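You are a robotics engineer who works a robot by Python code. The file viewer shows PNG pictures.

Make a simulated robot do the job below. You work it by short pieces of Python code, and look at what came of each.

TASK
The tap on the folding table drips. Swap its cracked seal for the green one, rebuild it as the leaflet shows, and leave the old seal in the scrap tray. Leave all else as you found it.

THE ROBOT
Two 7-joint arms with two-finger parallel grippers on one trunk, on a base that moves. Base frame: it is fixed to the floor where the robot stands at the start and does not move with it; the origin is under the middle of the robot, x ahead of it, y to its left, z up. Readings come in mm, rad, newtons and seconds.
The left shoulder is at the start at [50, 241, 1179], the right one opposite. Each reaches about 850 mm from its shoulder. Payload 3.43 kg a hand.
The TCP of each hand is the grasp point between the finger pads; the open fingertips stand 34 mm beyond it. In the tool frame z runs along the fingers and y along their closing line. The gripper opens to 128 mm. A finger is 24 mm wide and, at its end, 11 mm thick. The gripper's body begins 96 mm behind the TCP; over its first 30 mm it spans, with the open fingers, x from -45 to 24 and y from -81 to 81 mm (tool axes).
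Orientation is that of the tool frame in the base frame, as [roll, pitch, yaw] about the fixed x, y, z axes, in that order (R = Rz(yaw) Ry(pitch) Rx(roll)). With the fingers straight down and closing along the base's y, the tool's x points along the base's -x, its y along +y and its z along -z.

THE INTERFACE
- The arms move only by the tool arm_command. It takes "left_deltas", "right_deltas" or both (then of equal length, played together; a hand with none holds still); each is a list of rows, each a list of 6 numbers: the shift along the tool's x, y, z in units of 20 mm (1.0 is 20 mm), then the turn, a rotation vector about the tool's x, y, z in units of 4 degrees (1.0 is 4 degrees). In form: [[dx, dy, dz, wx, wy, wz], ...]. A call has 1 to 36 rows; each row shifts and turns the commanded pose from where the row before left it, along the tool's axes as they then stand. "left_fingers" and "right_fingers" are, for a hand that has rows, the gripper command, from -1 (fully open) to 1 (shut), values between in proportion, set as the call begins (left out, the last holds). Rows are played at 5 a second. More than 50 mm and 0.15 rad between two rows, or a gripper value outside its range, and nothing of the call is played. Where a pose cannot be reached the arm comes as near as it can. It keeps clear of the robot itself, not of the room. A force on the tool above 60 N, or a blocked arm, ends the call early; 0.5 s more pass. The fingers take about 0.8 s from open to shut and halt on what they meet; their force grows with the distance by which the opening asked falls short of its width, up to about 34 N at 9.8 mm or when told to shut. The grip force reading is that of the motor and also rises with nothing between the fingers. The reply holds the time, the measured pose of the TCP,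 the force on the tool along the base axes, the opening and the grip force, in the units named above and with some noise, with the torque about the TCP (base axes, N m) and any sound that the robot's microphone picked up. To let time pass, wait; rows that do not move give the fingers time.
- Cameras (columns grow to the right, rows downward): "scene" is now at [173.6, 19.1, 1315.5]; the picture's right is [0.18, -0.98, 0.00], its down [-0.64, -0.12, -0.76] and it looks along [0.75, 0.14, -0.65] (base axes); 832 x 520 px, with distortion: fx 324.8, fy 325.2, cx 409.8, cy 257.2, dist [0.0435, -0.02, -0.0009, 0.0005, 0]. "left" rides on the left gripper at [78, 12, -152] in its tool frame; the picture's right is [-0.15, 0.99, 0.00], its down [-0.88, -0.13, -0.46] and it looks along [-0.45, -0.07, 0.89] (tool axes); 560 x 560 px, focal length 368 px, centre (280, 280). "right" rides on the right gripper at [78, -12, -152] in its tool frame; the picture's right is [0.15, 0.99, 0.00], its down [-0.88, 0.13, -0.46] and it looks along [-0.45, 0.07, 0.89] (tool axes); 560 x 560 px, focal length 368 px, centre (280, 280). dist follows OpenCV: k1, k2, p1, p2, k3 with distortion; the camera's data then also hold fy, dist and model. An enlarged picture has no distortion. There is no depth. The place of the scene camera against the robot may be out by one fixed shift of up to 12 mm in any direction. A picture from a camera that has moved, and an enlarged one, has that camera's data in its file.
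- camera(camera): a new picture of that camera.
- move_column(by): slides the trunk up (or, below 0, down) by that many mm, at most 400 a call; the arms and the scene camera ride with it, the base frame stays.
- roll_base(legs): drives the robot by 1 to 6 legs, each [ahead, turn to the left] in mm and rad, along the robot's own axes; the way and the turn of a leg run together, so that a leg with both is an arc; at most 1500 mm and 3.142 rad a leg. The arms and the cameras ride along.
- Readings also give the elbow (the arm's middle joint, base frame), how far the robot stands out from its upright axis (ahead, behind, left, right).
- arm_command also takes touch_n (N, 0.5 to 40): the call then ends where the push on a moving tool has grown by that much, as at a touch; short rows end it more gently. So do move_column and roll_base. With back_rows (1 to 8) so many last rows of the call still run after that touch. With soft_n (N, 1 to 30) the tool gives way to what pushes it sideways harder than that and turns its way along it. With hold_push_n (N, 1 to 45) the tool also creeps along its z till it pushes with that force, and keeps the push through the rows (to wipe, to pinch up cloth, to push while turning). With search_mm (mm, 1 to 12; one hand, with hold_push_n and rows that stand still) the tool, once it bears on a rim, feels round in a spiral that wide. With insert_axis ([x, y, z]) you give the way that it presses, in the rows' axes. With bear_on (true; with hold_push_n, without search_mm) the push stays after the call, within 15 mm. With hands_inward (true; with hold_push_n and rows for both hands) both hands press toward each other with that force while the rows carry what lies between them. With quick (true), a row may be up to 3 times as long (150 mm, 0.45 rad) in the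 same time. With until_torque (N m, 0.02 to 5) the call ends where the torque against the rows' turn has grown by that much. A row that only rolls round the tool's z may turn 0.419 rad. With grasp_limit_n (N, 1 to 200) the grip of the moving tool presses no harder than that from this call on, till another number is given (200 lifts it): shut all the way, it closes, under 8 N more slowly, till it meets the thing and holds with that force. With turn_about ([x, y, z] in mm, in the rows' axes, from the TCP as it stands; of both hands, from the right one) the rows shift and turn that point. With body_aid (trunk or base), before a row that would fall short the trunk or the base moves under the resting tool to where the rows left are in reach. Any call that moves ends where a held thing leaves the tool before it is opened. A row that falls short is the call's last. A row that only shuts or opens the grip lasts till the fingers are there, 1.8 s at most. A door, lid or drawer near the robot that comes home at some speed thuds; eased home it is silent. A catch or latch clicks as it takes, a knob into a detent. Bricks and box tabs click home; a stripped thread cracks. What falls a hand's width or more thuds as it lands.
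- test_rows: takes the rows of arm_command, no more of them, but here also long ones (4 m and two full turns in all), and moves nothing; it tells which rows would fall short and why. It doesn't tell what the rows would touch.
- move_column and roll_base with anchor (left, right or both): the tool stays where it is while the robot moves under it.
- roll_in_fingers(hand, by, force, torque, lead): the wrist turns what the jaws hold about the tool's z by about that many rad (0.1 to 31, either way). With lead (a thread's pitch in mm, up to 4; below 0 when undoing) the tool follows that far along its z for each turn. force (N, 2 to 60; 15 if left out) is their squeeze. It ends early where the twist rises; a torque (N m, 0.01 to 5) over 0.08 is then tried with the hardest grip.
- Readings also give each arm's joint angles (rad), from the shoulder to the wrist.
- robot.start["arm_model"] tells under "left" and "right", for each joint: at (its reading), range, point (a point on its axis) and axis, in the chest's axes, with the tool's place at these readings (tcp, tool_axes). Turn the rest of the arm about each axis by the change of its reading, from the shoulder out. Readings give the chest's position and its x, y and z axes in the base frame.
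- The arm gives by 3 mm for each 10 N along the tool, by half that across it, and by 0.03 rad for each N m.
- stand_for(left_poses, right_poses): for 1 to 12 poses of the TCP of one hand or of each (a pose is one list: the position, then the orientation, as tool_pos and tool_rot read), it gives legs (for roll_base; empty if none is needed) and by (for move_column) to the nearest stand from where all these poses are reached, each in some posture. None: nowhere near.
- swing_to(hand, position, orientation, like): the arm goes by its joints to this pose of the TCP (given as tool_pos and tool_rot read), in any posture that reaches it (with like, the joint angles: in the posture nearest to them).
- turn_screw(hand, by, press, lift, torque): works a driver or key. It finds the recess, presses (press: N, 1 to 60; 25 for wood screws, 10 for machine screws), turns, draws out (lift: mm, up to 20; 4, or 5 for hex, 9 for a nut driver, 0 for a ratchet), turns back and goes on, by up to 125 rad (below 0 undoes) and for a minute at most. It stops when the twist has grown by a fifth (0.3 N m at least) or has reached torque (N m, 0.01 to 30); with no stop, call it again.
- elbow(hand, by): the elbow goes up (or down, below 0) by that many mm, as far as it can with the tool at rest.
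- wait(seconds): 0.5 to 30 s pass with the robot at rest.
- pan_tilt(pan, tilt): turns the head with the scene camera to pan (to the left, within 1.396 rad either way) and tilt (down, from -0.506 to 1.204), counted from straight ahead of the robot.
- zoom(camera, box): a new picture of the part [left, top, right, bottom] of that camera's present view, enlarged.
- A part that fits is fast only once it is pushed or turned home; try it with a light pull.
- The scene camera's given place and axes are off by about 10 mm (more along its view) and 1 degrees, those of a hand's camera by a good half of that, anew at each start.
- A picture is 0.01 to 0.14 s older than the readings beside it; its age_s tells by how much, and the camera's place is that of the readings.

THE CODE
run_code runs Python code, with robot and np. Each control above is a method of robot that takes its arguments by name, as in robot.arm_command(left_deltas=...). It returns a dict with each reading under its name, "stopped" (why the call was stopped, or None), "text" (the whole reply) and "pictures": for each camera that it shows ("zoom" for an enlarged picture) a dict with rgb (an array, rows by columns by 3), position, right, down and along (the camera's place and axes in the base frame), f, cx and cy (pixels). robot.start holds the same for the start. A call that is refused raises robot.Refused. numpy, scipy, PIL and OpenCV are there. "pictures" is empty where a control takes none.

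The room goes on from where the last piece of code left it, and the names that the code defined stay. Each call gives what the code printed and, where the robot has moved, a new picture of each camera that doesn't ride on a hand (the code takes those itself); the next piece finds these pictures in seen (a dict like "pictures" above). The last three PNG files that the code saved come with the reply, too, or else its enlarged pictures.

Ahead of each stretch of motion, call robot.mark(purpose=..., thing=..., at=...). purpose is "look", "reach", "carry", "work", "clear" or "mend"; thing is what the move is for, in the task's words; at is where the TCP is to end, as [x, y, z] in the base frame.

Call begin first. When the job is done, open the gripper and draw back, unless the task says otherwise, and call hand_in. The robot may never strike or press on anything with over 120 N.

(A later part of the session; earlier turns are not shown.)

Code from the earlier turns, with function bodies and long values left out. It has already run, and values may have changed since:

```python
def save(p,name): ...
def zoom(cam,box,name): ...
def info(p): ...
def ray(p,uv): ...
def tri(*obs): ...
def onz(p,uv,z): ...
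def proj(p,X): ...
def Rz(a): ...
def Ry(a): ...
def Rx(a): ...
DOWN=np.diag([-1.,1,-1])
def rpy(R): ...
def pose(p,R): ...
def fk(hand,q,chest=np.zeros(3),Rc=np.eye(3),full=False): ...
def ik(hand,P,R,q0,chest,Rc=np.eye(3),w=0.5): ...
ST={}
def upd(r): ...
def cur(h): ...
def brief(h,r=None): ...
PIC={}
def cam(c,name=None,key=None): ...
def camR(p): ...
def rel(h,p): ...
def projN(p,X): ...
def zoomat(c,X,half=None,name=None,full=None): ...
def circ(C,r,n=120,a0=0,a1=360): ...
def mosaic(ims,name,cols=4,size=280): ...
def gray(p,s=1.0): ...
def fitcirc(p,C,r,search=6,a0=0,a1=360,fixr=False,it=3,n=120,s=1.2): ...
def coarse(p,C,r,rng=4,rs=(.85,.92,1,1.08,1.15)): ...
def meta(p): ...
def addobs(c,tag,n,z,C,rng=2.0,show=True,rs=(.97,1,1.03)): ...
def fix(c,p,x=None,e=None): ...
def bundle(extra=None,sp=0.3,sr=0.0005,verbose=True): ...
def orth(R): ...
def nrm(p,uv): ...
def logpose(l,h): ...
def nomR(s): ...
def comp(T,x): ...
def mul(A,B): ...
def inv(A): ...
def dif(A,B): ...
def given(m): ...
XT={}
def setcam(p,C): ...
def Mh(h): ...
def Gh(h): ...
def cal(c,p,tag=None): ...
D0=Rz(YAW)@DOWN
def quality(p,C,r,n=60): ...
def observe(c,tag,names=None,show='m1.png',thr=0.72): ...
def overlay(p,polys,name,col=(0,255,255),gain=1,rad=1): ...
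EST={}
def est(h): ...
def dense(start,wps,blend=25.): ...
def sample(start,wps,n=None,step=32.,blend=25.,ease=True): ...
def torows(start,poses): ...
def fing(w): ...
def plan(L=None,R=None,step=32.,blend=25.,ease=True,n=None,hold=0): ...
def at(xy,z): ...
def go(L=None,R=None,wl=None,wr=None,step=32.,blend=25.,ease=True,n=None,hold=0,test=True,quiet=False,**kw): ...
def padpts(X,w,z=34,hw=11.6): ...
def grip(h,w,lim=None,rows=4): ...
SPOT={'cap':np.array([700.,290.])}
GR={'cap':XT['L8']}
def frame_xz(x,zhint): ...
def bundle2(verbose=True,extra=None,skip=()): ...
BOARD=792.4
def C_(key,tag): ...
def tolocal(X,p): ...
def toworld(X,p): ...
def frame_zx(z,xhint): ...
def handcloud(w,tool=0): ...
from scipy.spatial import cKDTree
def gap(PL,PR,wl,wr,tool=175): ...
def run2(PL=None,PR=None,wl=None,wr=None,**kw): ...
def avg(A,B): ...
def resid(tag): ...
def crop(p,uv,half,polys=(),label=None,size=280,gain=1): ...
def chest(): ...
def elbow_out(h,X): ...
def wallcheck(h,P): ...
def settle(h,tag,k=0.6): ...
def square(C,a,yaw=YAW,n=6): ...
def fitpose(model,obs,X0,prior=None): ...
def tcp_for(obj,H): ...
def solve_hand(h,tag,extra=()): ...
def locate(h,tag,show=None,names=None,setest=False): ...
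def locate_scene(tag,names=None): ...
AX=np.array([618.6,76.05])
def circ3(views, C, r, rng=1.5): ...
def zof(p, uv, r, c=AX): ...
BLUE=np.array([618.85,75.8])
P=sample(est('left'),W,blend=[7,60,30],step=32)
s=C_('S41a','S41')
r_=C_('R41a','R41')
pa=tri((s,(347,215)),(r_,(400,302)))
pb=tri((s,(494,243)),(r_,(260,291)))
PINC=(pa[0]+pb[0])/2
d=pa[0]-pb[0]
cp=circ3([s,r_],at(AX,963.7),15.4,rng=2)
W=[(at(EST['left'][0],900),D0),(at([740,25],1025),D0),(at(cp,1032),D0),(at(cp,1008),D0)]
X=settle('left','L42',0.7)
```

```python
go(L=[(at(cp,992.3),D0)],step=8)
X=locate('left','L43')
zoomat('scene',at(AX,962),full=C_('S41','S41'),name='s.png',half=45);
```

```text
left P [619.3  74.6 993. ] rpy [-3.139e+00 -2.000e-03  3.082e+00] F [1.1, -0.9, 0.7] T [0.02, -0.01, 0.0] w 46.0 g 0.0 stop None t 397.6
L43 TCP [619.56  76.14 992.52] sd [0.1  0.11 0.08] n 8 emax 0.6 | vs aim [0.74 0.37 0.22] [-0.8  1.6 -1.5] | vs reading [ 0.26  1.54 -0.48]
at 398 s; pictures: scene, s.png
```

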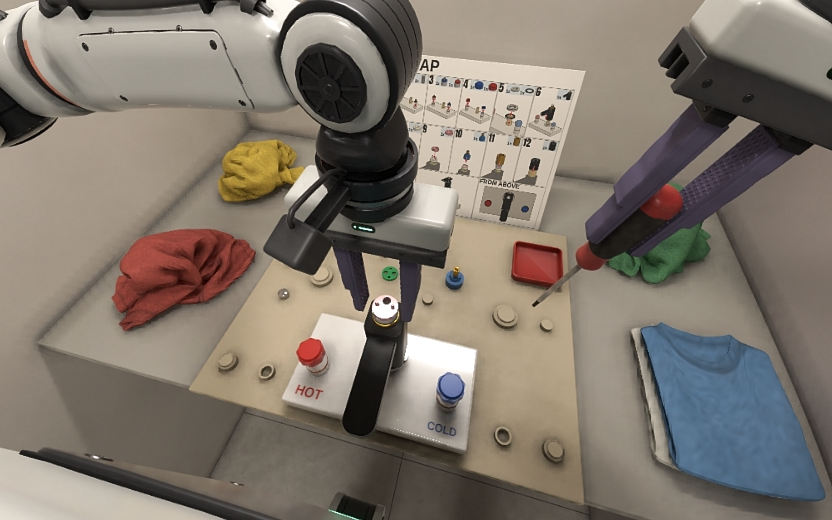

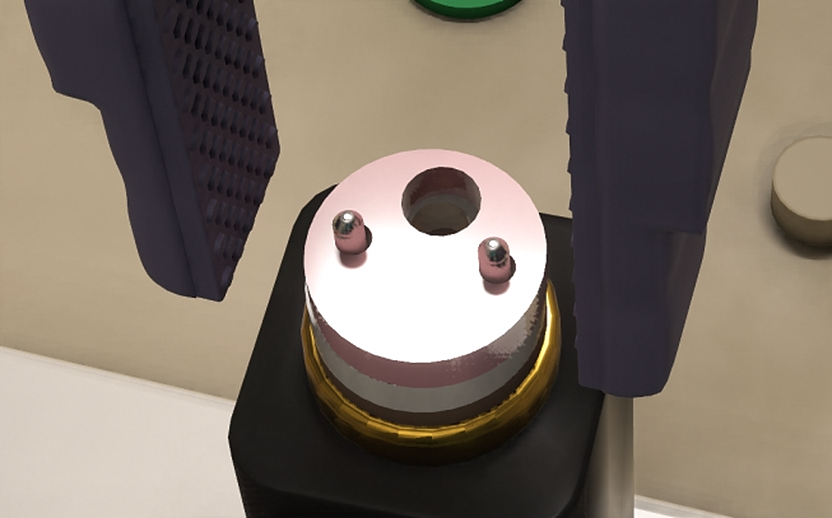

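```python
grip('left',0,rows=1)
X=locate('left','L44'); GR['pink']=X; PIC['L44a']=zoom('left',[215,205,335,325],'l.png')
robot.mark(purpose='work',thing='pink disc',at=[618.8,75.8,1012])
r=go(L=[(at(cp+[-.5,0,0],1011),D0)],n=7,ease=False,touch_n=6)
X=locate('left','L45'); PIC['L45a']=zoom('left',[215,205,335,325],'l2.png')
zoomat('scene',at(AX,968),full=C_('S41','S41'),name='s.png',half=45);
```

```text
left P [619.4  74.6 992.9] rpy [-3.139e+00 -2.000e-03  3.082e+00] F [-0.3, 0.4, 0.8] T [-0.01, -0.01, -0.02] w 29.7 g 34.1 stop None t 398.5
L44 TCP [619.91  76.26 992.01] sd [0.1  0.11 0.08] n 8 emax 0.7 | vs aim [ 1.09  0.48 -0.29] [-1.2  1.6 -1.5] | vs reading [ 0.51  1.66 -0.89]
left P [ 620.6   75.6 1009.7] rpy [-3.139e+00 -2.000e-03  3.082e+00] F [0.0, -0.6, 0.6] T [0.0, -0.01, -0.03] w 29.7 g 34.5 stop None t 400.3
L45 TCP [ 620.26   75.49 1009.17] sd [0.11 0.12 0.09] n 8 emax 0.6 | vs aim [ 1.93 -0.28 -1.83] [-1.3  1.2 -1.6] | vs reading [-0.34 -0.11 -0.53]
at 400 s; pictures: scene, l.png, l2.png, s.png
```

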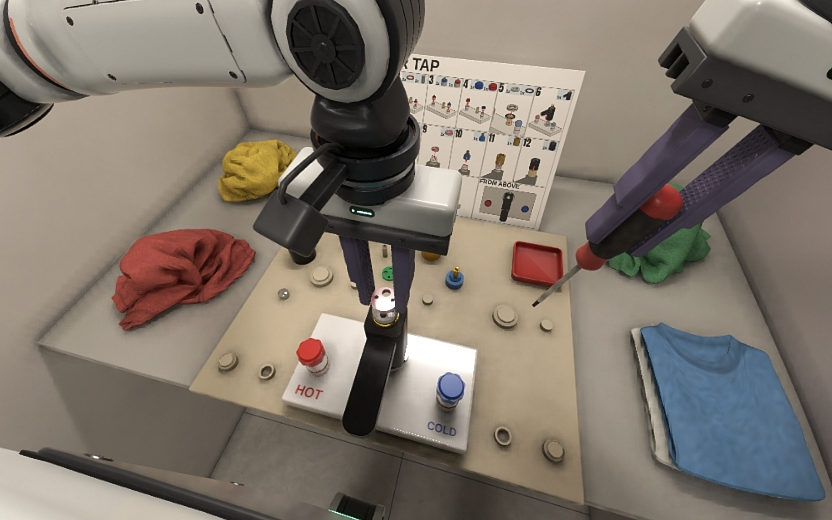

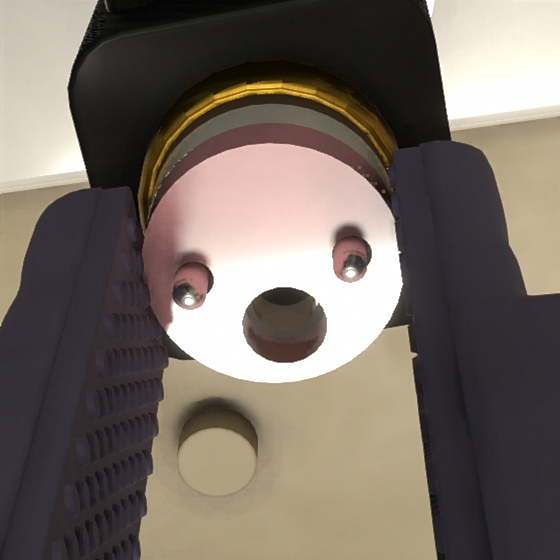

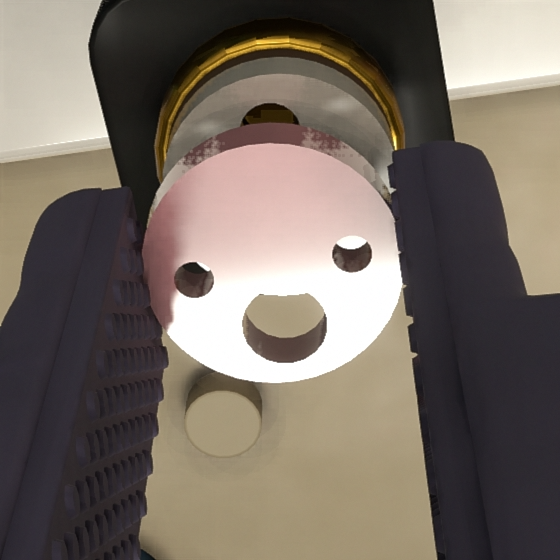

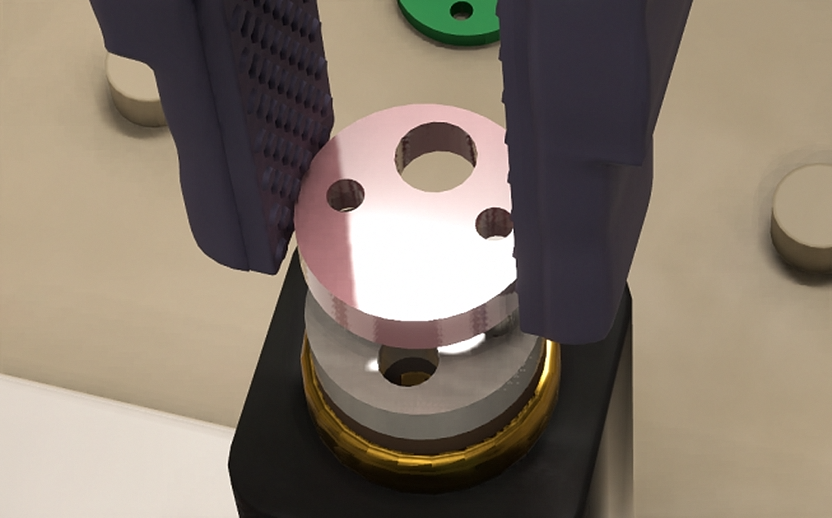

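```python
def setdown(name,xy,ztouch,mid,up=1022,R=D0,step=32):
    SPOT[name]=np.array(xy,float); p=est('left')[0]
    go(L=[(at(p,max(up,p[2]+4)),est('left')[1]),(np.array(mid,float),R),(at(xy,ztouch+70),R),(at(xy,ztouch+7),R)],blend=[7,50,30],step=step,quiet=True)
    go(L=[(at(xy,ztouch-4),R)],n=6,ease=False,touch_n=2.5)
EST['left']=avg(XT['L45'],EST['left'])
robot.mark(purpose='carry',thing='pink disc',at=[702,226,827])
setdown('pink',[702,226],BOARD+35,[685,195,1005])
X=locate('left','L46'); GR['pink_down']=X; PIC['L46a']=zoom('left',[215,205,335,325],'l.png')
locate_scene('S46'); locate('right','R46')
PIC['S46a']=zoomat('scene',at(AX,958),full=C_('S46','S46'),name='s.png',half=45); PIC['R46a']=zoomat('right',at(AX,958),full=C_('R46','R46'),name='r.png',half=36)
cw=circ3([C_('S46a','S46'),C_('R46a','R46')],at(AX,957),15.4,rng=2)
```

```text
left P [701.5 225.9 827. ] rpy [3.139e+00 3.000e-03 3.088e+00] F [-0.1, 0.0, 0.1] T [0.0, 0.02, -0.02] w 29.7 g 34.3 stop stopped in row 6 (left hand): the force on the tool changed by as much as was asked; the commanded pose now lies on the row's line, as far along as the tool got t 405.1
L46 TCP [700.68 226.06 827.83] sd [0.43 0.44 0.43] n 0 emax 0.0 | vs aim [-0.82  0.16  0.83] [ 0.4 -0.1 -0.7] | vs reading [-0.82  0.16  0.83]
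  drop hot 2.5
R46 TCP [ 668.3  -141.96 1104.03] sd [0.24 0.18 0.16] n 8 emax 0.6 | vs aim [ 0.3  -1.96 -2.97] [3.9 2.5 2.3] | vs reading [-0.5  -0.26  0.03]
circle [618.83  76.36 957.1 ] r [15.48, 15.49] res [0.0, 0.0]
at 405 s; pictures: scene, l.png, s.png, r.png
```

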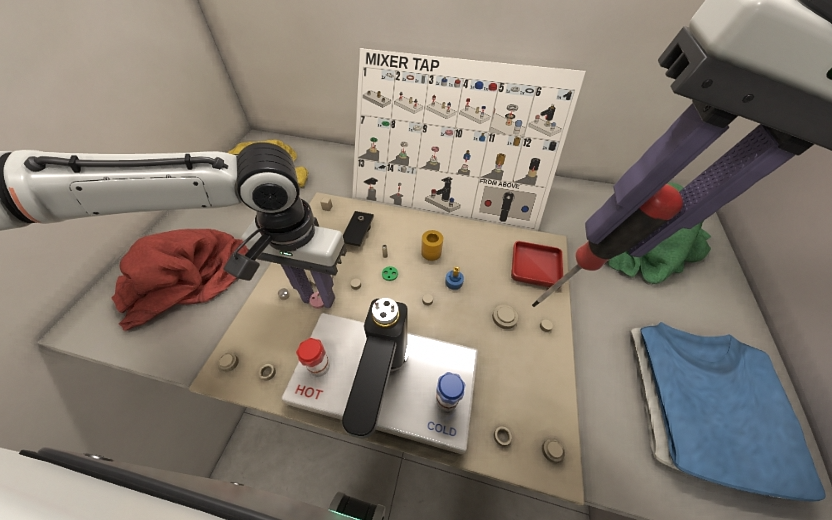

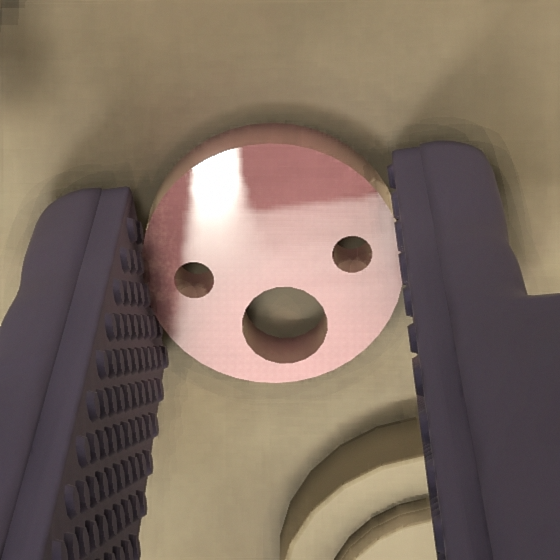

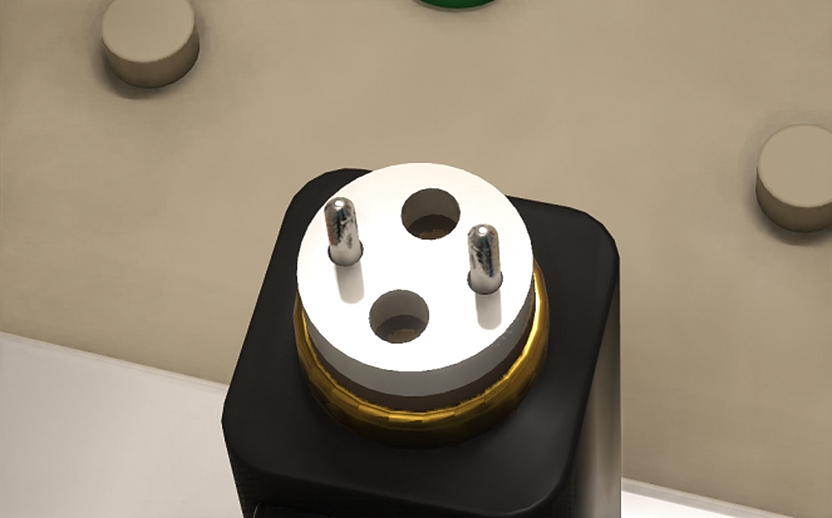

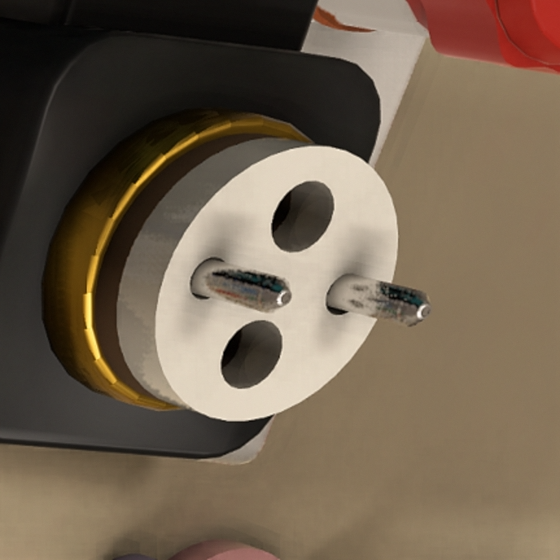

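```python
EST['left']=(GR['pink_down'][0],D0)
robot.mark(purpose='clear',thing='pink disc',at=[701,226,900])
grip('left',44,rows=1)
robot.mark(purpose='reach',thing='white disc',at=[float(cw[0]),float(cw[1]),985])
W=[(at(EST['left'][0],900),D0),([685,190,1015],D0),(at(cw,1026),D0),(at(cw,1002),D0)]
go(L=W,blend=[30,50,12],step=36)
X=settle('left','L47',0.7)
go(L=[(at(cw,985.4),D0)],step=8)
X=locate('left','L48')
zoomat('scene',at(AX,958),full=C_('S46','S46'),name='s.png',half=45);
```

```text
left P [701.5 225.9 826.9] rpy [3.139e+00 3.000e-03 3.088e+00] F [0.1, 0.5, -0.4] T [-0.03, 0.0, -0.03] w 43.5 g 0.0 stop None t 405.9
left P [ 620.8   77.8 1001.5] rpy [3.139 0.005 3.088] F [-0.7, 0.7, 0.1] T [-0.02, 0.01, -0.01] w 43.5 g 0.0 stop None t 409.2
L47 TCP [ 619.71   77.57 1001.2 ] sd [0.11 0.12 0.09] n 8 emax 0.5 | vs aim [ 0.88  1.21 -0.8 ] [ 3.9 -2.4  5.3] | vs reading [-1.09 -0.23 -0.3 ]
left P [620.6  76.5 985.3] rpy [3.139e+00 3.000e-03 3.088e+00] F [0.1, 0.8, 0.6] T [-0.04, -0.01, -0.01] w 43.5 g 0.0 stop None t 410.2
L48 TCP [620.51  75.93 985.81] sd [0.1  0.11 0.08] n 8 emax 0.4 | vs aim [ 1.68 -0.43  0.41] [ 2.8 -1.1  5.6] | vs reading [-0.09 -0.57  0.51]
at 410 s; pictures: scene, s.png
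```

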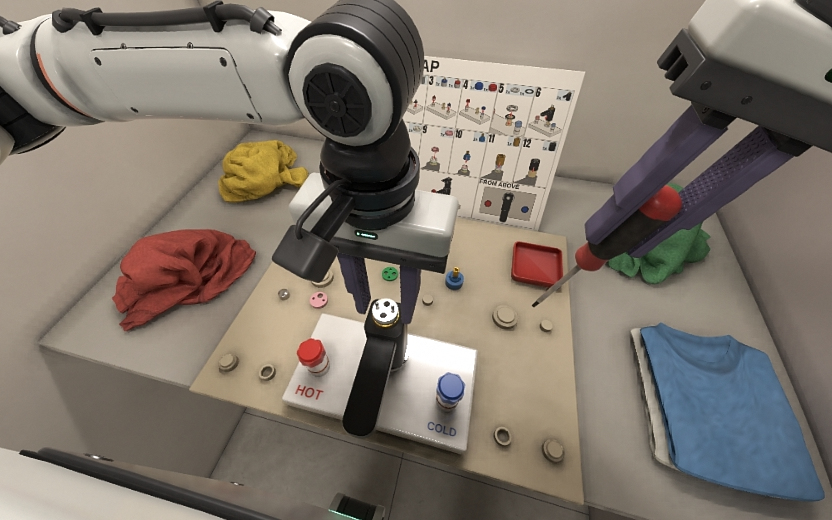

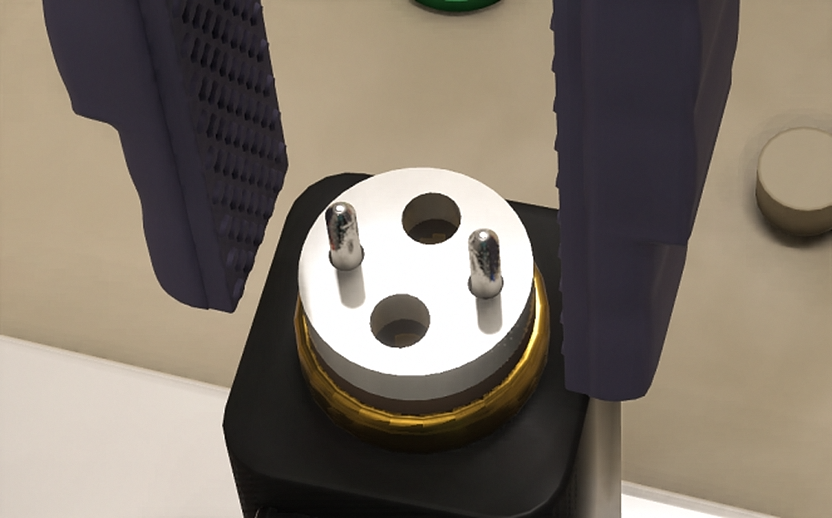

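```python
grip('left',0,rows=1)
X=locate('left','L49'); GR['white']=X; PIC['L49a']=zoom('left',[215,205,335,325],'l.png')
robot.mark(purpose='work',thing='white disc',at=[618.8,76,1012])
r=go(L=[(at(cw+[-.5,.5,0],1012),D0)],n=9,ease=False,touch_n=6)
X=locate('left','L50'); PIC['L50a']=zoom('left',[215,205,335,325],'l2.png')
zoomat('scene',at(AX,966),full=C_('S46','S46'),name='s.png',half=45);
```

```text
left P [620.5  76.4 985.2] rpy [3.139e+00 2.000e-03 3.079e+00] F [0.2, 1.3, 0.4] T [-0.02, -0.02, -0.01] w 29.9 g 34.3 stop None t 411.2
L49 TCP [620.48  75.85 985.25] sd [0.14 0.15 0.08] n 7 emax 0.4 | vs aim [ 1.65 -0.51 -0.15] [ 2.5 -0.7 -1.7] | vs reading [-0.02 -0.55  0.05]
left P [ 618.4   75.3 1013.4] rpy [3.139e+00 2.000e-03 3.079e+00] F [0.2, 0.0, -0.1] T [0.03, -0.02, 0.02] w 29.9 g 33.8 stop None t 413.4
L50 TCP [ 618.57   76.07 1011.93] sd [0.11 0.11 0.07] n 9 emax 0.7 | vs aim [ 0.25 -0.79 -0.07] [ 3.  -1.3 -1.5] | vs reading [ 0.17  0.77 -1.47]
at 413 s; pictures: scene, l.png, l2.png, s.png
```

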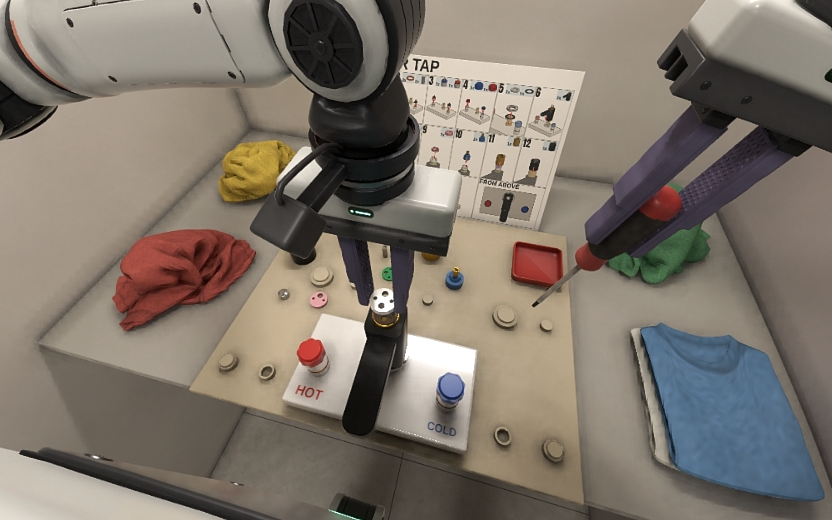

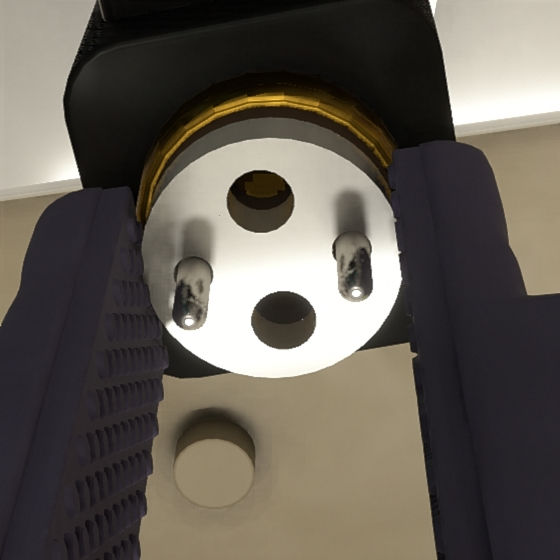

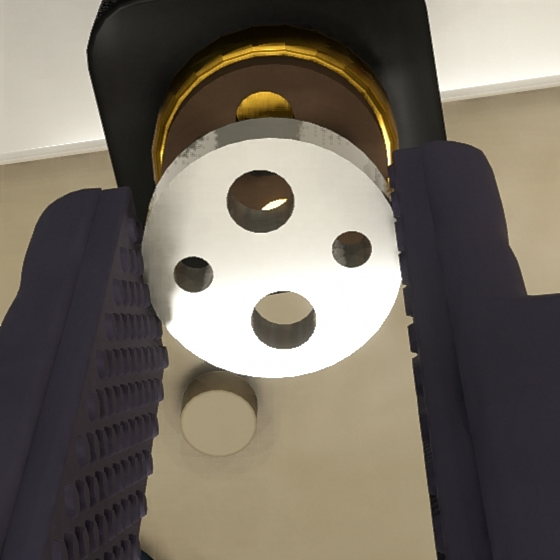

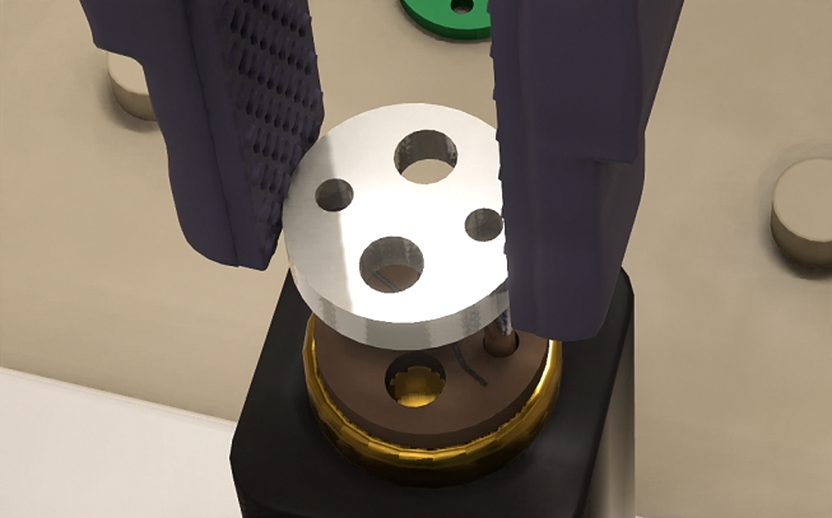

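```python
robot.mark(purpose='carry',thing='white disc',at=[703,152,827])
setdown('white',[703,152],BOARD+35,[692,142,1008])
X=locate('left','L51'); GR['white_down']=X; PIC['L51a']=zoom('left',[215,205,335,325],'l.png')
locate_scene('S51'); locate('right','R51')
PIC['S51a']=zoomat('scene',at(AX,955),full=C_('S51','S51'),name='s.png',half=45); PIC['R51a']=zoomat('right',at(AX,955),full=C_('R51','R51'),name='r.png',half=36)
co=circ3([C_('S51a','S51'),C_('R51a','R51')],at(AX,950.1),15.4,rng=1.2)
```

```text
left P [705.4 151.  827.5] rpy [3.139e+00 2.000e-03 3.079e+00] F [-0.1, 0.3, 0.1] T [0.02, 0.0, -0.01] w 29.9 g 34.5 stop stopped in row 6 (left hand): the force on the tool changed by as much as was asked; the commanded pose now lies on the row's line, as far along as the tool got t 418.0
L51 TCP [704.81 151.28 827.18] sd [0.09 0.11 0.12] n 2 emax 0.1 | vs aim [-0.59  0.28 -0.32] [-0.5  0.5  0.6] | vs reading [-0.59  0.28 -0.32]
R51 TCP [ 668.45 -142.04 1104.25] sd [0.2  0.2  0.15] n 8 emax 1.6 | vs aim [ 0.45 -2.04 -2.75] [4.1 3.  2.4] | vs reading [-0.35 -0.34  0.25]
circle [618.84  75.85 950.36] r [15.5, 15.47] res [0.1, 0.1]
at 418 s; pictures: scene, l.png, s.png, r.png
```

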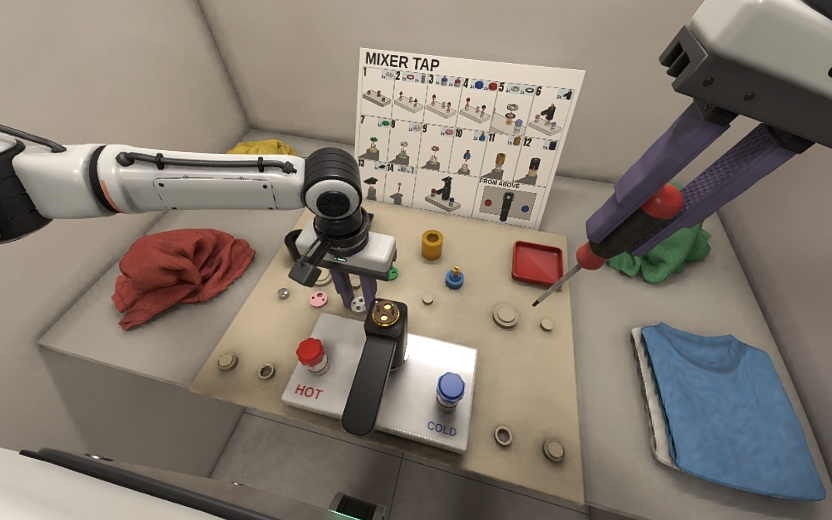

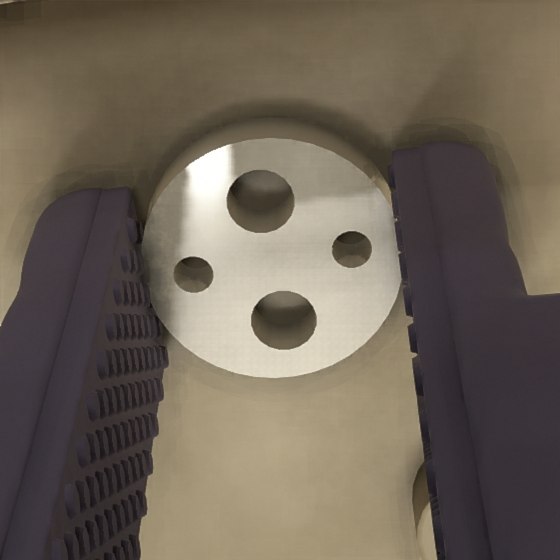

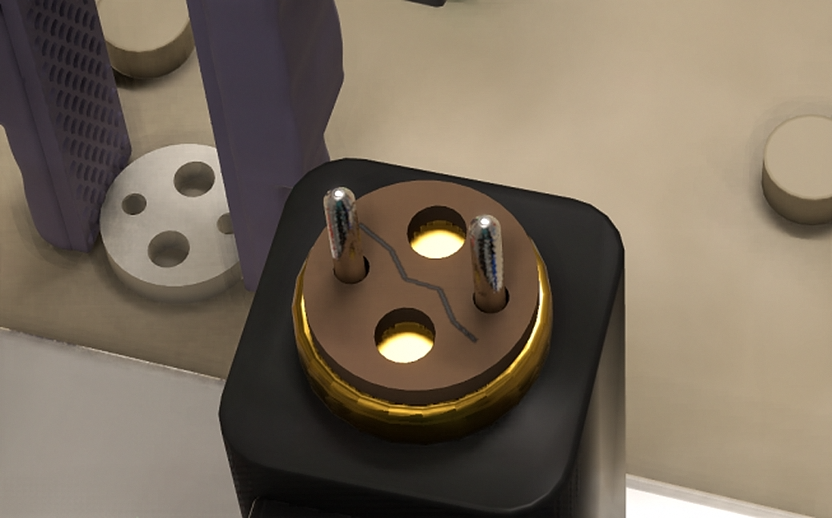

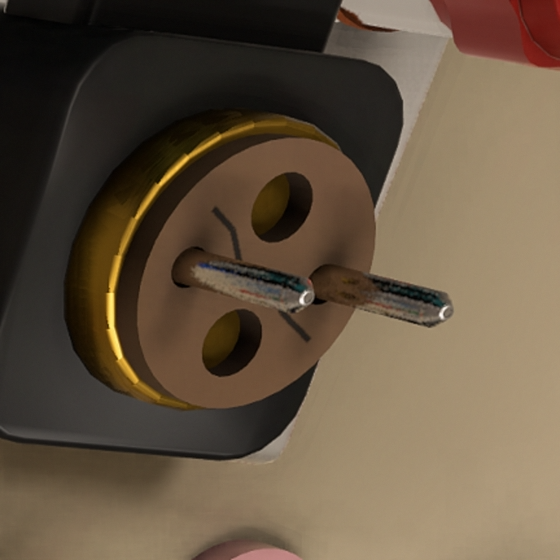

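```python
EST['left']=(GR['white_down'][0],D0)
robot.mark(purpose='clear',thing='white disc',at=[705,151,900])
grip('left',44,rows=1)
robot.mark(purpose='reach',thing='old seal',at=[float(co[0]),float(co[1]),981])
W=[(at(EST['left'][0],930),D0),([698,143,1018],D0),(at(co,1026),D0),(at(co,998),D0)]
go(L=W,blend=[30,40,12],step=36)
X=settle('left','L52',0.7)
go(L=[(at(co,980.7),D0)],step=8)
X=locate('left','L53')
zoomat('scene',at(AX,955),full=C_('S51','S51'),name='s.png',half=45);
```

```text
left P [705.4 151.  827.5] rpy [3.139e+00 2.000e-03 3.079e+00] F [-0.5, 0.4, -0.1] T [0.01, 0.02, 0.02] w 43.8 g 0.0 stop None t 418.8
left P [617.7  76.  997.6] rpy [3.139 0.    3.079] F [0.3, 0.4, -0.2] T [-0.03, -0.02, -0.02] w 43.8 g 0.1 stop None t 421.8
L52 TCP [618.66  75.56 997.88] sd [0.11 0.12 0.09] n 8 emax 0.5 | vs aim [-0.17 -0.3  -0.12] [ 4.  -0.7 -1.8] | vs reading [ 0.96 -0.44  0.28]
left P [616.8  75.4 981.2] rpy [3.139e+00 2.000e-03 3.079e+00] F [-0.2, 0.3, 0.0] T [0.0, -0.01, 0.0] w 43.8 g 0.0 stop None t 423.0
L53 TCP [617.56  76.22 980.66] sd [0.1  0.11 0.08] n 8 emax 0.4 | vs aim [-1.27  0.36 -0.04] [ 3.  -1.  -1.4] | vs reading [ 0.76  0.82 -0.54]
at 423 s; pictures: scene, s.png
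```

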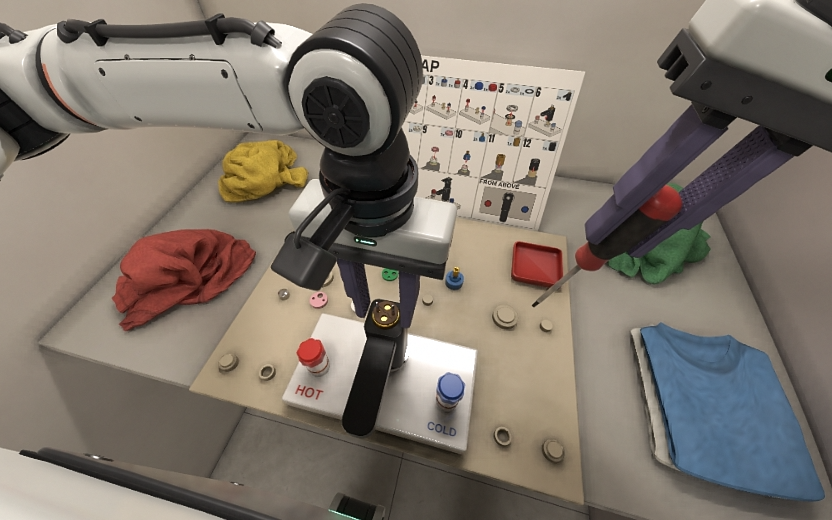

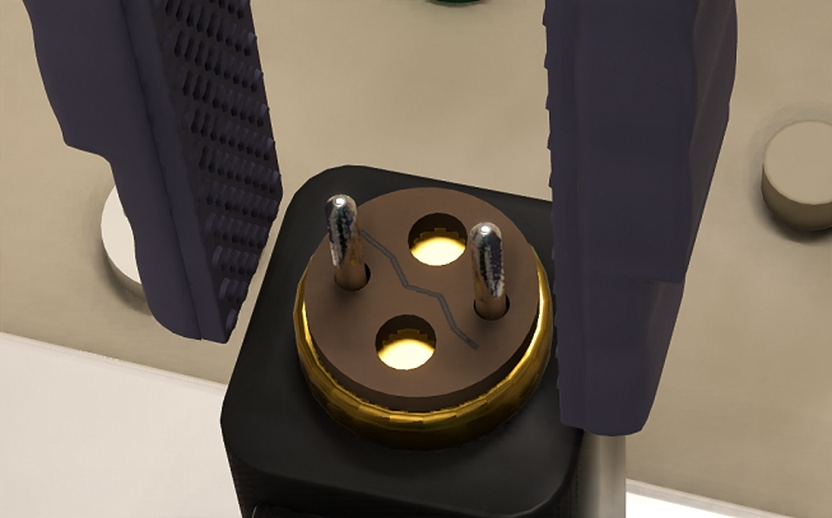

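```python
grip('left',0,lim=18,rows=1)
X=locate('left','L54'); PIC['L54a']=zoom('left',[215,205,335,325],'l.png')
if ST['left_gripper_width']<31.8:
    robot.mark(purpose='work',thing='old seal',at=[618,76,1012])
    r=go(L=[(at(co+[0,-.2,0],1012),D0)],n=10,ease=False,touch_n=5)
    X=locate('left','L55'); PIC['L55a']=zoom('left',[215,205,335,325],'l2.png')
zoomat('scene',at(AX,966),full=C_('S51','S51'),name='s.png',half=45);
```

```text
left P [616.9  75.2 981.1] rpy [3.140e+00 1.000e-03 3.082e+00] F [-0.7, -0.7, -0.2] T [-0.01, 0.0, 0.01] w 30.1 g 17.1 stop None t 424.4
L54 TCP [617.45  75.99 980.56] sd [0.1  0.11 0.08] n 8 emax 0.4 | vs aim [-1.38  0.13 -0.14] [ 2.1 -0.9 -0.5] | vs reading [ 0.55  0.79 -0.54]
left P [ 617.2   75.3 1011.8] rpy [3.139e+00 1.000e-03 3.079e+00] F [-0.3, 0.0, 0.3] T [-0.01, 0.01, 0.01] w 30.1 g 17.5 stop None t 426.8
L55 TCP [ 617.6    76.67 1011.39] sd [0.11 0.11 0.07] n 9 emax 0.9 | vs aim [-1.24  1.02 -0.61] [ 2.7 -1.8 -1.7] | vs reading [ 0.4   1.37 -0.41]
at 427 s; pictures: scene, l.png, l2.png, s.png
```

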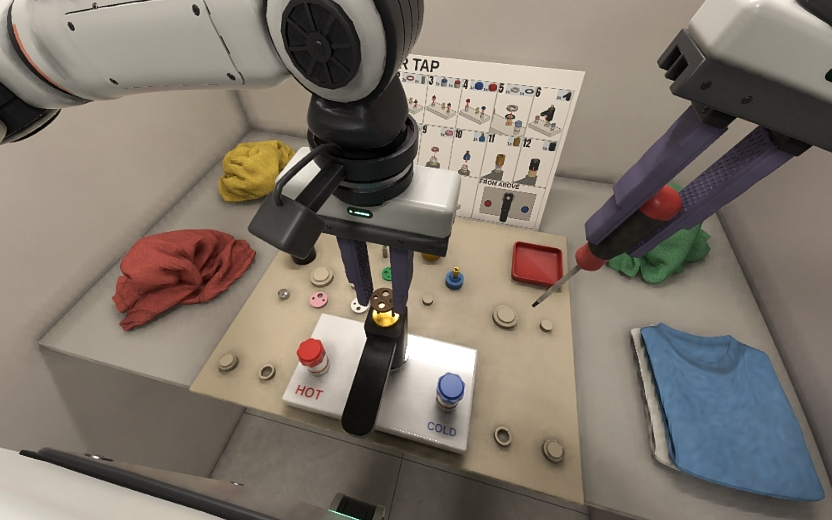

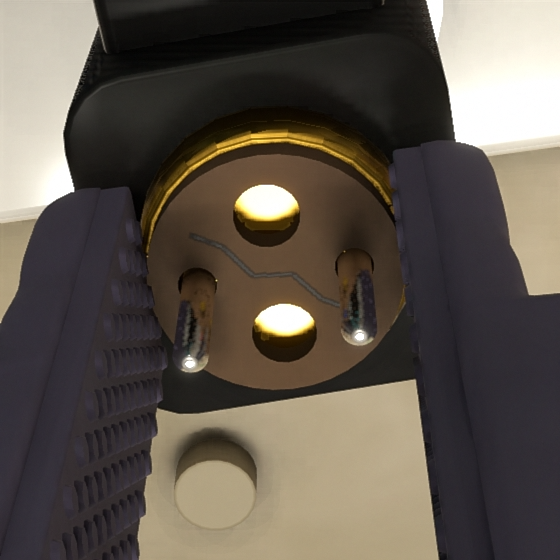

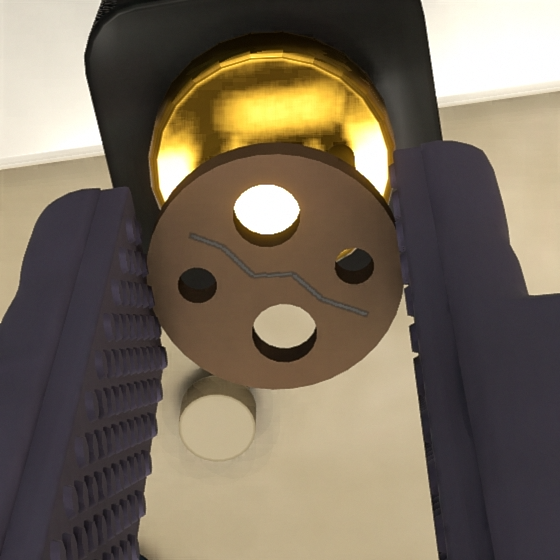

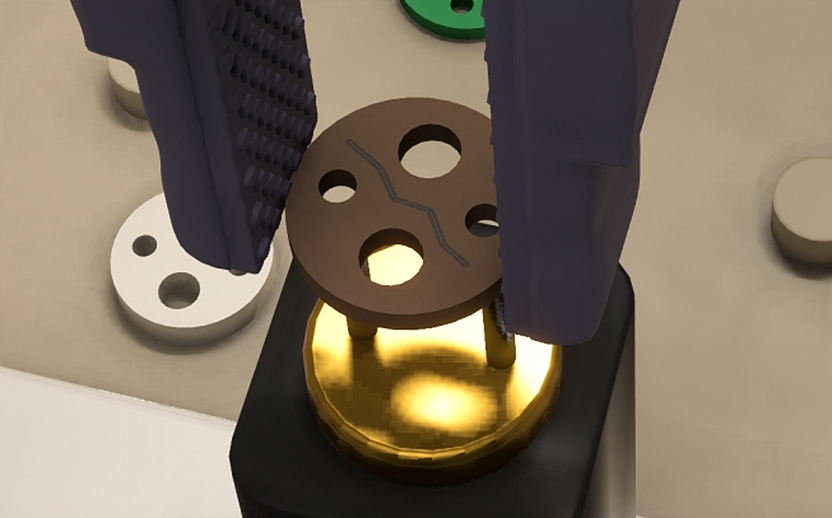

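```python
locate_scene('S55')
st=C_(zoomat('scene',[848,-158,805],full=C_('S55','S55'),name='s.png'),'S55'); rt=C_(zoomat('right',[848,-158,805],full=C_('R51','R51'),name='r.png',half=70),'R51')
TR=np.array([848,-158.])
overlay(st,[square(at(TR,810),90,n=8),square(at(TR,795),78,n=4)],'s.png'); overlay(rt,[square(at(TR,810),90,n=8)],'r.png')
def armgap(P,other,h='left'):
    ch,Rc=chest(); q=np.array(ST[h+'_joint angles']); B=cKDTree(other); out=[]
    for X in P:
        q,e,er=ik(h,X[0],X[1],q,ch,Rc); pts=fk(h,q,ch,Rc,full=True)[2]
        seg=np.r_[np.linspace(pts[1],pts[3],12),np.linspace(pts[3],pts[5],12)]
        out.append((round(B.query(seg)[0].min()-58),round(e)))
    return out
XR=XT['R51']; RC=handcloud(29,175)@XR[1].T+XR[0]
for yw,tl,rl in((-38,-17,0),(-55,-16,0),(-70,-13,5)):
    Rt=Rz(yw)@Ry(tl)@Rx(rl)@DOWN; Pt=at(TR+[-6,6],801)-34*Rt[:,2]
    W=[(at(co,1020),D0),([770,30,1000],Rz(yw/2)@Ry(-5)@DOWN),(Pt+[-15,12,70],Rt),(Pt+[0,0,8],Rt)]
    P=sample(est('left'),W,blend=[5,70,25],step=36); print(yw,gap(P,[XR]*len(P),31,29),armgap(P,RC))
    print(robot.test_rows(left_deltas=torows(est('left'),P))['text'])
```

```text
-38 [68, 66, 59, 57, 54, 59, 44, 33, 16, 11, 18, 22, 41, 39, 38, 37] [(89, 0), (84, 0), (78, 0), (72, 0), (65, 0), (54, 0), (43, 0), (33, 0), (22, 0), (16, 0), (20, 0), (30, 0), (28, 0), (31, 0), (32, 0), (32, 0)]
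every row is in reach
-55 [68, 66, 59, 56, 53, 56, 50, 44, 27, 20, 11, 24, 36, 44, 49, 52] [(89, 0), (85, 0), (78, 0), (73, 0), (67, 0), (57, 0), (48, 0), (40, 0), (32, 0), (27, 0), (31, 0), (44, 0), (49, 0), (52, 0), (52, 0), (51, 0)]
every row is in reach
-70 [68, 65, 58, 55, 53, 55, 49, 38, 26, 21, 15, 26, 30, 35, 39, 41] [(89, 0), (85, 0), (78, 0), (74, 0), (68, 0), (58, 0), (48, 0), (39, 0), (29, 0), (23, 0), (28, 0), (38, 0), (44, 0), (44, 0), (44, 0), (44, 0)]
every row is in reach
at 427 s; pictures: scene, s.png, r.png
```

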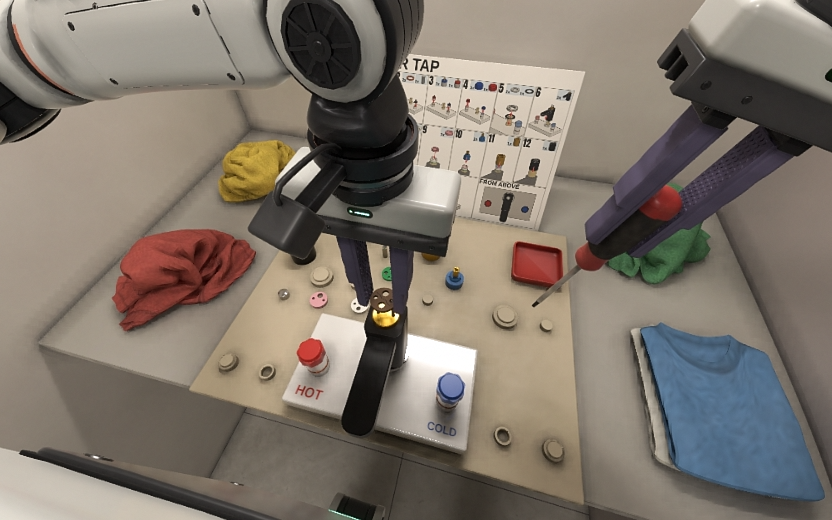

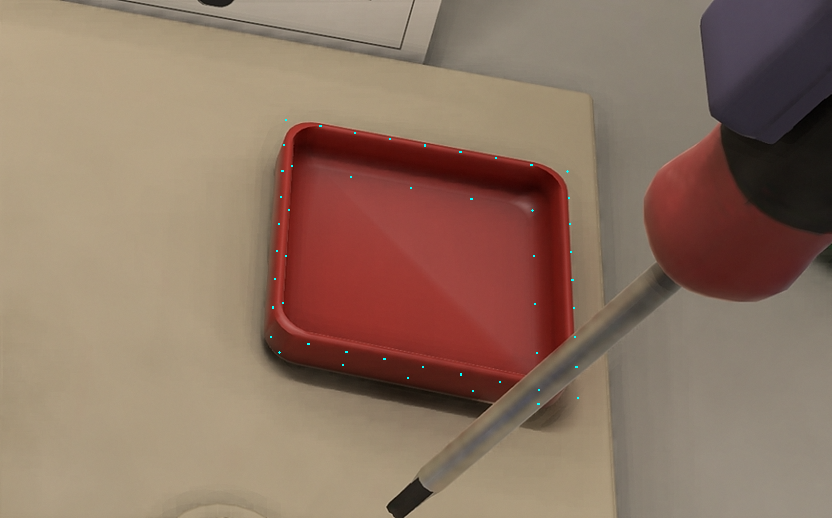

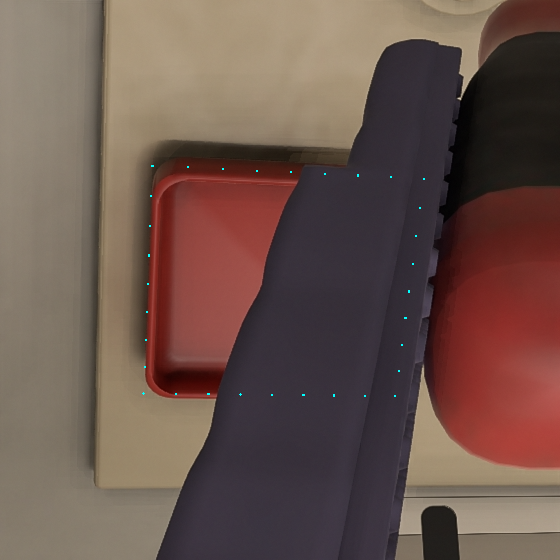

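```python
TR=np.array([850,-157.5])
Rt=Rz(-55)@Ry(-15)@DOWN; Pt=at(TR+[-2,2],799.5)-34*Rt[:,2]
W=[(at(co,1020),D0),([730,75,1010],Rz(-12)@DOWN),([850,20,915],Rz(-40)@Ry(-5)@DOWN),(Pt+[0,6,48],Rt),(Pt+[0,0,8],Rt)]
P=sample(est('left'),W,blend=[5,50,70,22],step=36); print(gap(P,[XR]*len(P),31,29),armgap(P,RC))
print([toworld(p,[0,0,36]).round(0).tolist() for p in P]); print([toworld(p,[90,12,-135]).round(0).tolist() for p in P])
print(robot.test_rows(left_deltas=torows(est('left'),P+[(Pt+[0,0,-5],Rt)]))['text'])
```

```text
[68, 69, 67, 69, 73, 80, 89, 91, 94, 91, 82, 69, 60, 58, 56, 58, 60, 61] [(90, 0), (88, 0), (87, 0), (89, 0), (89, 0), (86, 0), (87, 0), (93, 0), (101, 0), (103, 0), (100, 0), (91, 0), (81, 0), (74, 0), (59, 0), (55, 0), (52, 0), (52, 0)]
[[619.0, 76.0, 982.0], [631.0, 76.0, 983.0], [652.0, 76.0, 981.0], [681.0, 75.0, 978.0], [713.0, 73.0, 973.0], [743.0, 67.0, 961.0], [769.0, 57.0, 943.0], [794.0, 45.0, 924.0], [818.0, 32.0, 905.0], [837.0, 10.0, 888.0], [848.0, -18.0, 874.0], [851.0, -51.0, 865.0], [850.0, -84.0, 859.0], [849.0, -117.0, 852.0], [848.0, -145.0, 843.0], [848.0, -153.0, 824.0], [848.0, -155.0, 812.0], [848.0, -156.0, 806.0]]
[[530.0, 93.0, 1153.0], [542.0, 95.0, 1154.0], [564.0, 97.0, 1152.0], [593.0, 100.0, 1149.0], [626.0, 103.0, 1143.0], [658.0, 104.0, 1130.0], [686.0, 103.0, 1112.0], [713.0, 101.0, 1091.0], [739.0, 96.0, 1070.0], [761.0, 85.0, 1050.0], [775.0, 66.0, 1033.0], [780.0, 42.0, 1020.0], [780.0, 16.0, 1009.0], [781.0, -9.0, 998.0], [783.0, -31.0, 985.0], [783.0, -39.0, 966.0], [783.0, -41.0, 954.0], [783.0, -42.0, 947.0]]
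every row is in reach
at 427 s; pictures: scene
```

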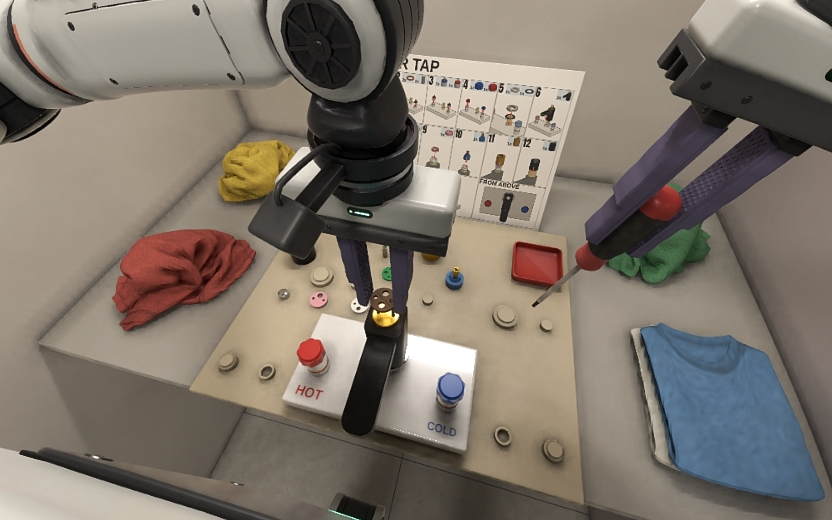

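```python
robot.mark(purpose='carry',thing='old seal',at=[float(x) for x in Pt.round()])
go(L=W,blend=[5,50,70,22],step=36)
r=go(L=[(Pt+[0,0,-5],Rt)],n=6,ease=False,touch_n=2.0)
print([l for l in r['text'].split('\n') if 'leant' in l or 'elbow' in l])
cam('left','l.png')
locate_scene('S56'); locate('right','R56')
PIC['S56a']=zoomat('scene',at(AX,955),full=C_('S56','S56'),name='s.png',half=45); PIC['R56a']=zoomat('right',at(AX,955),full=C_('R56','R56'),name='r.png',half=36)
```

```text
left P [ 842.6 -149.9  840.6] rpy [3.139 0.264 2.185] F [0.0, -0.2, -0.7] T [-0.03, 0.0, 0.02] w 30.1 g 17.1 stop None t 430.8
left P [ 841.9 -146.8  831.9] rpy [3.141 0.264 2.185] F [-0.9, -0.6, 1.0] T [-0.01, 0.0, 0.01] w 30.1 g 17.0 stop stopped in row 6 (left hand): the force on the tool changed by as much as was asked; the commanded pose now lies on the row's line, as far along as the tool got t 432.4
['left_elbow: [631.7, 145.4, 1099.4]', 'right_elbow: [529.2, -453.1, 1277.4]']
  drop hot 2.5
R56 TCP [ 668.22 -142.09 1103.89] sd [0.24 0.19 0.17] n 7 emax 0.9 | vs aim [ 0.22 -2.09 -3.11] [4.4 2.4 2. ] | vs reading [-0.58 -0.49 -0.11]
at 432 s; pictures: scene, l.png, s.png, r.png
```

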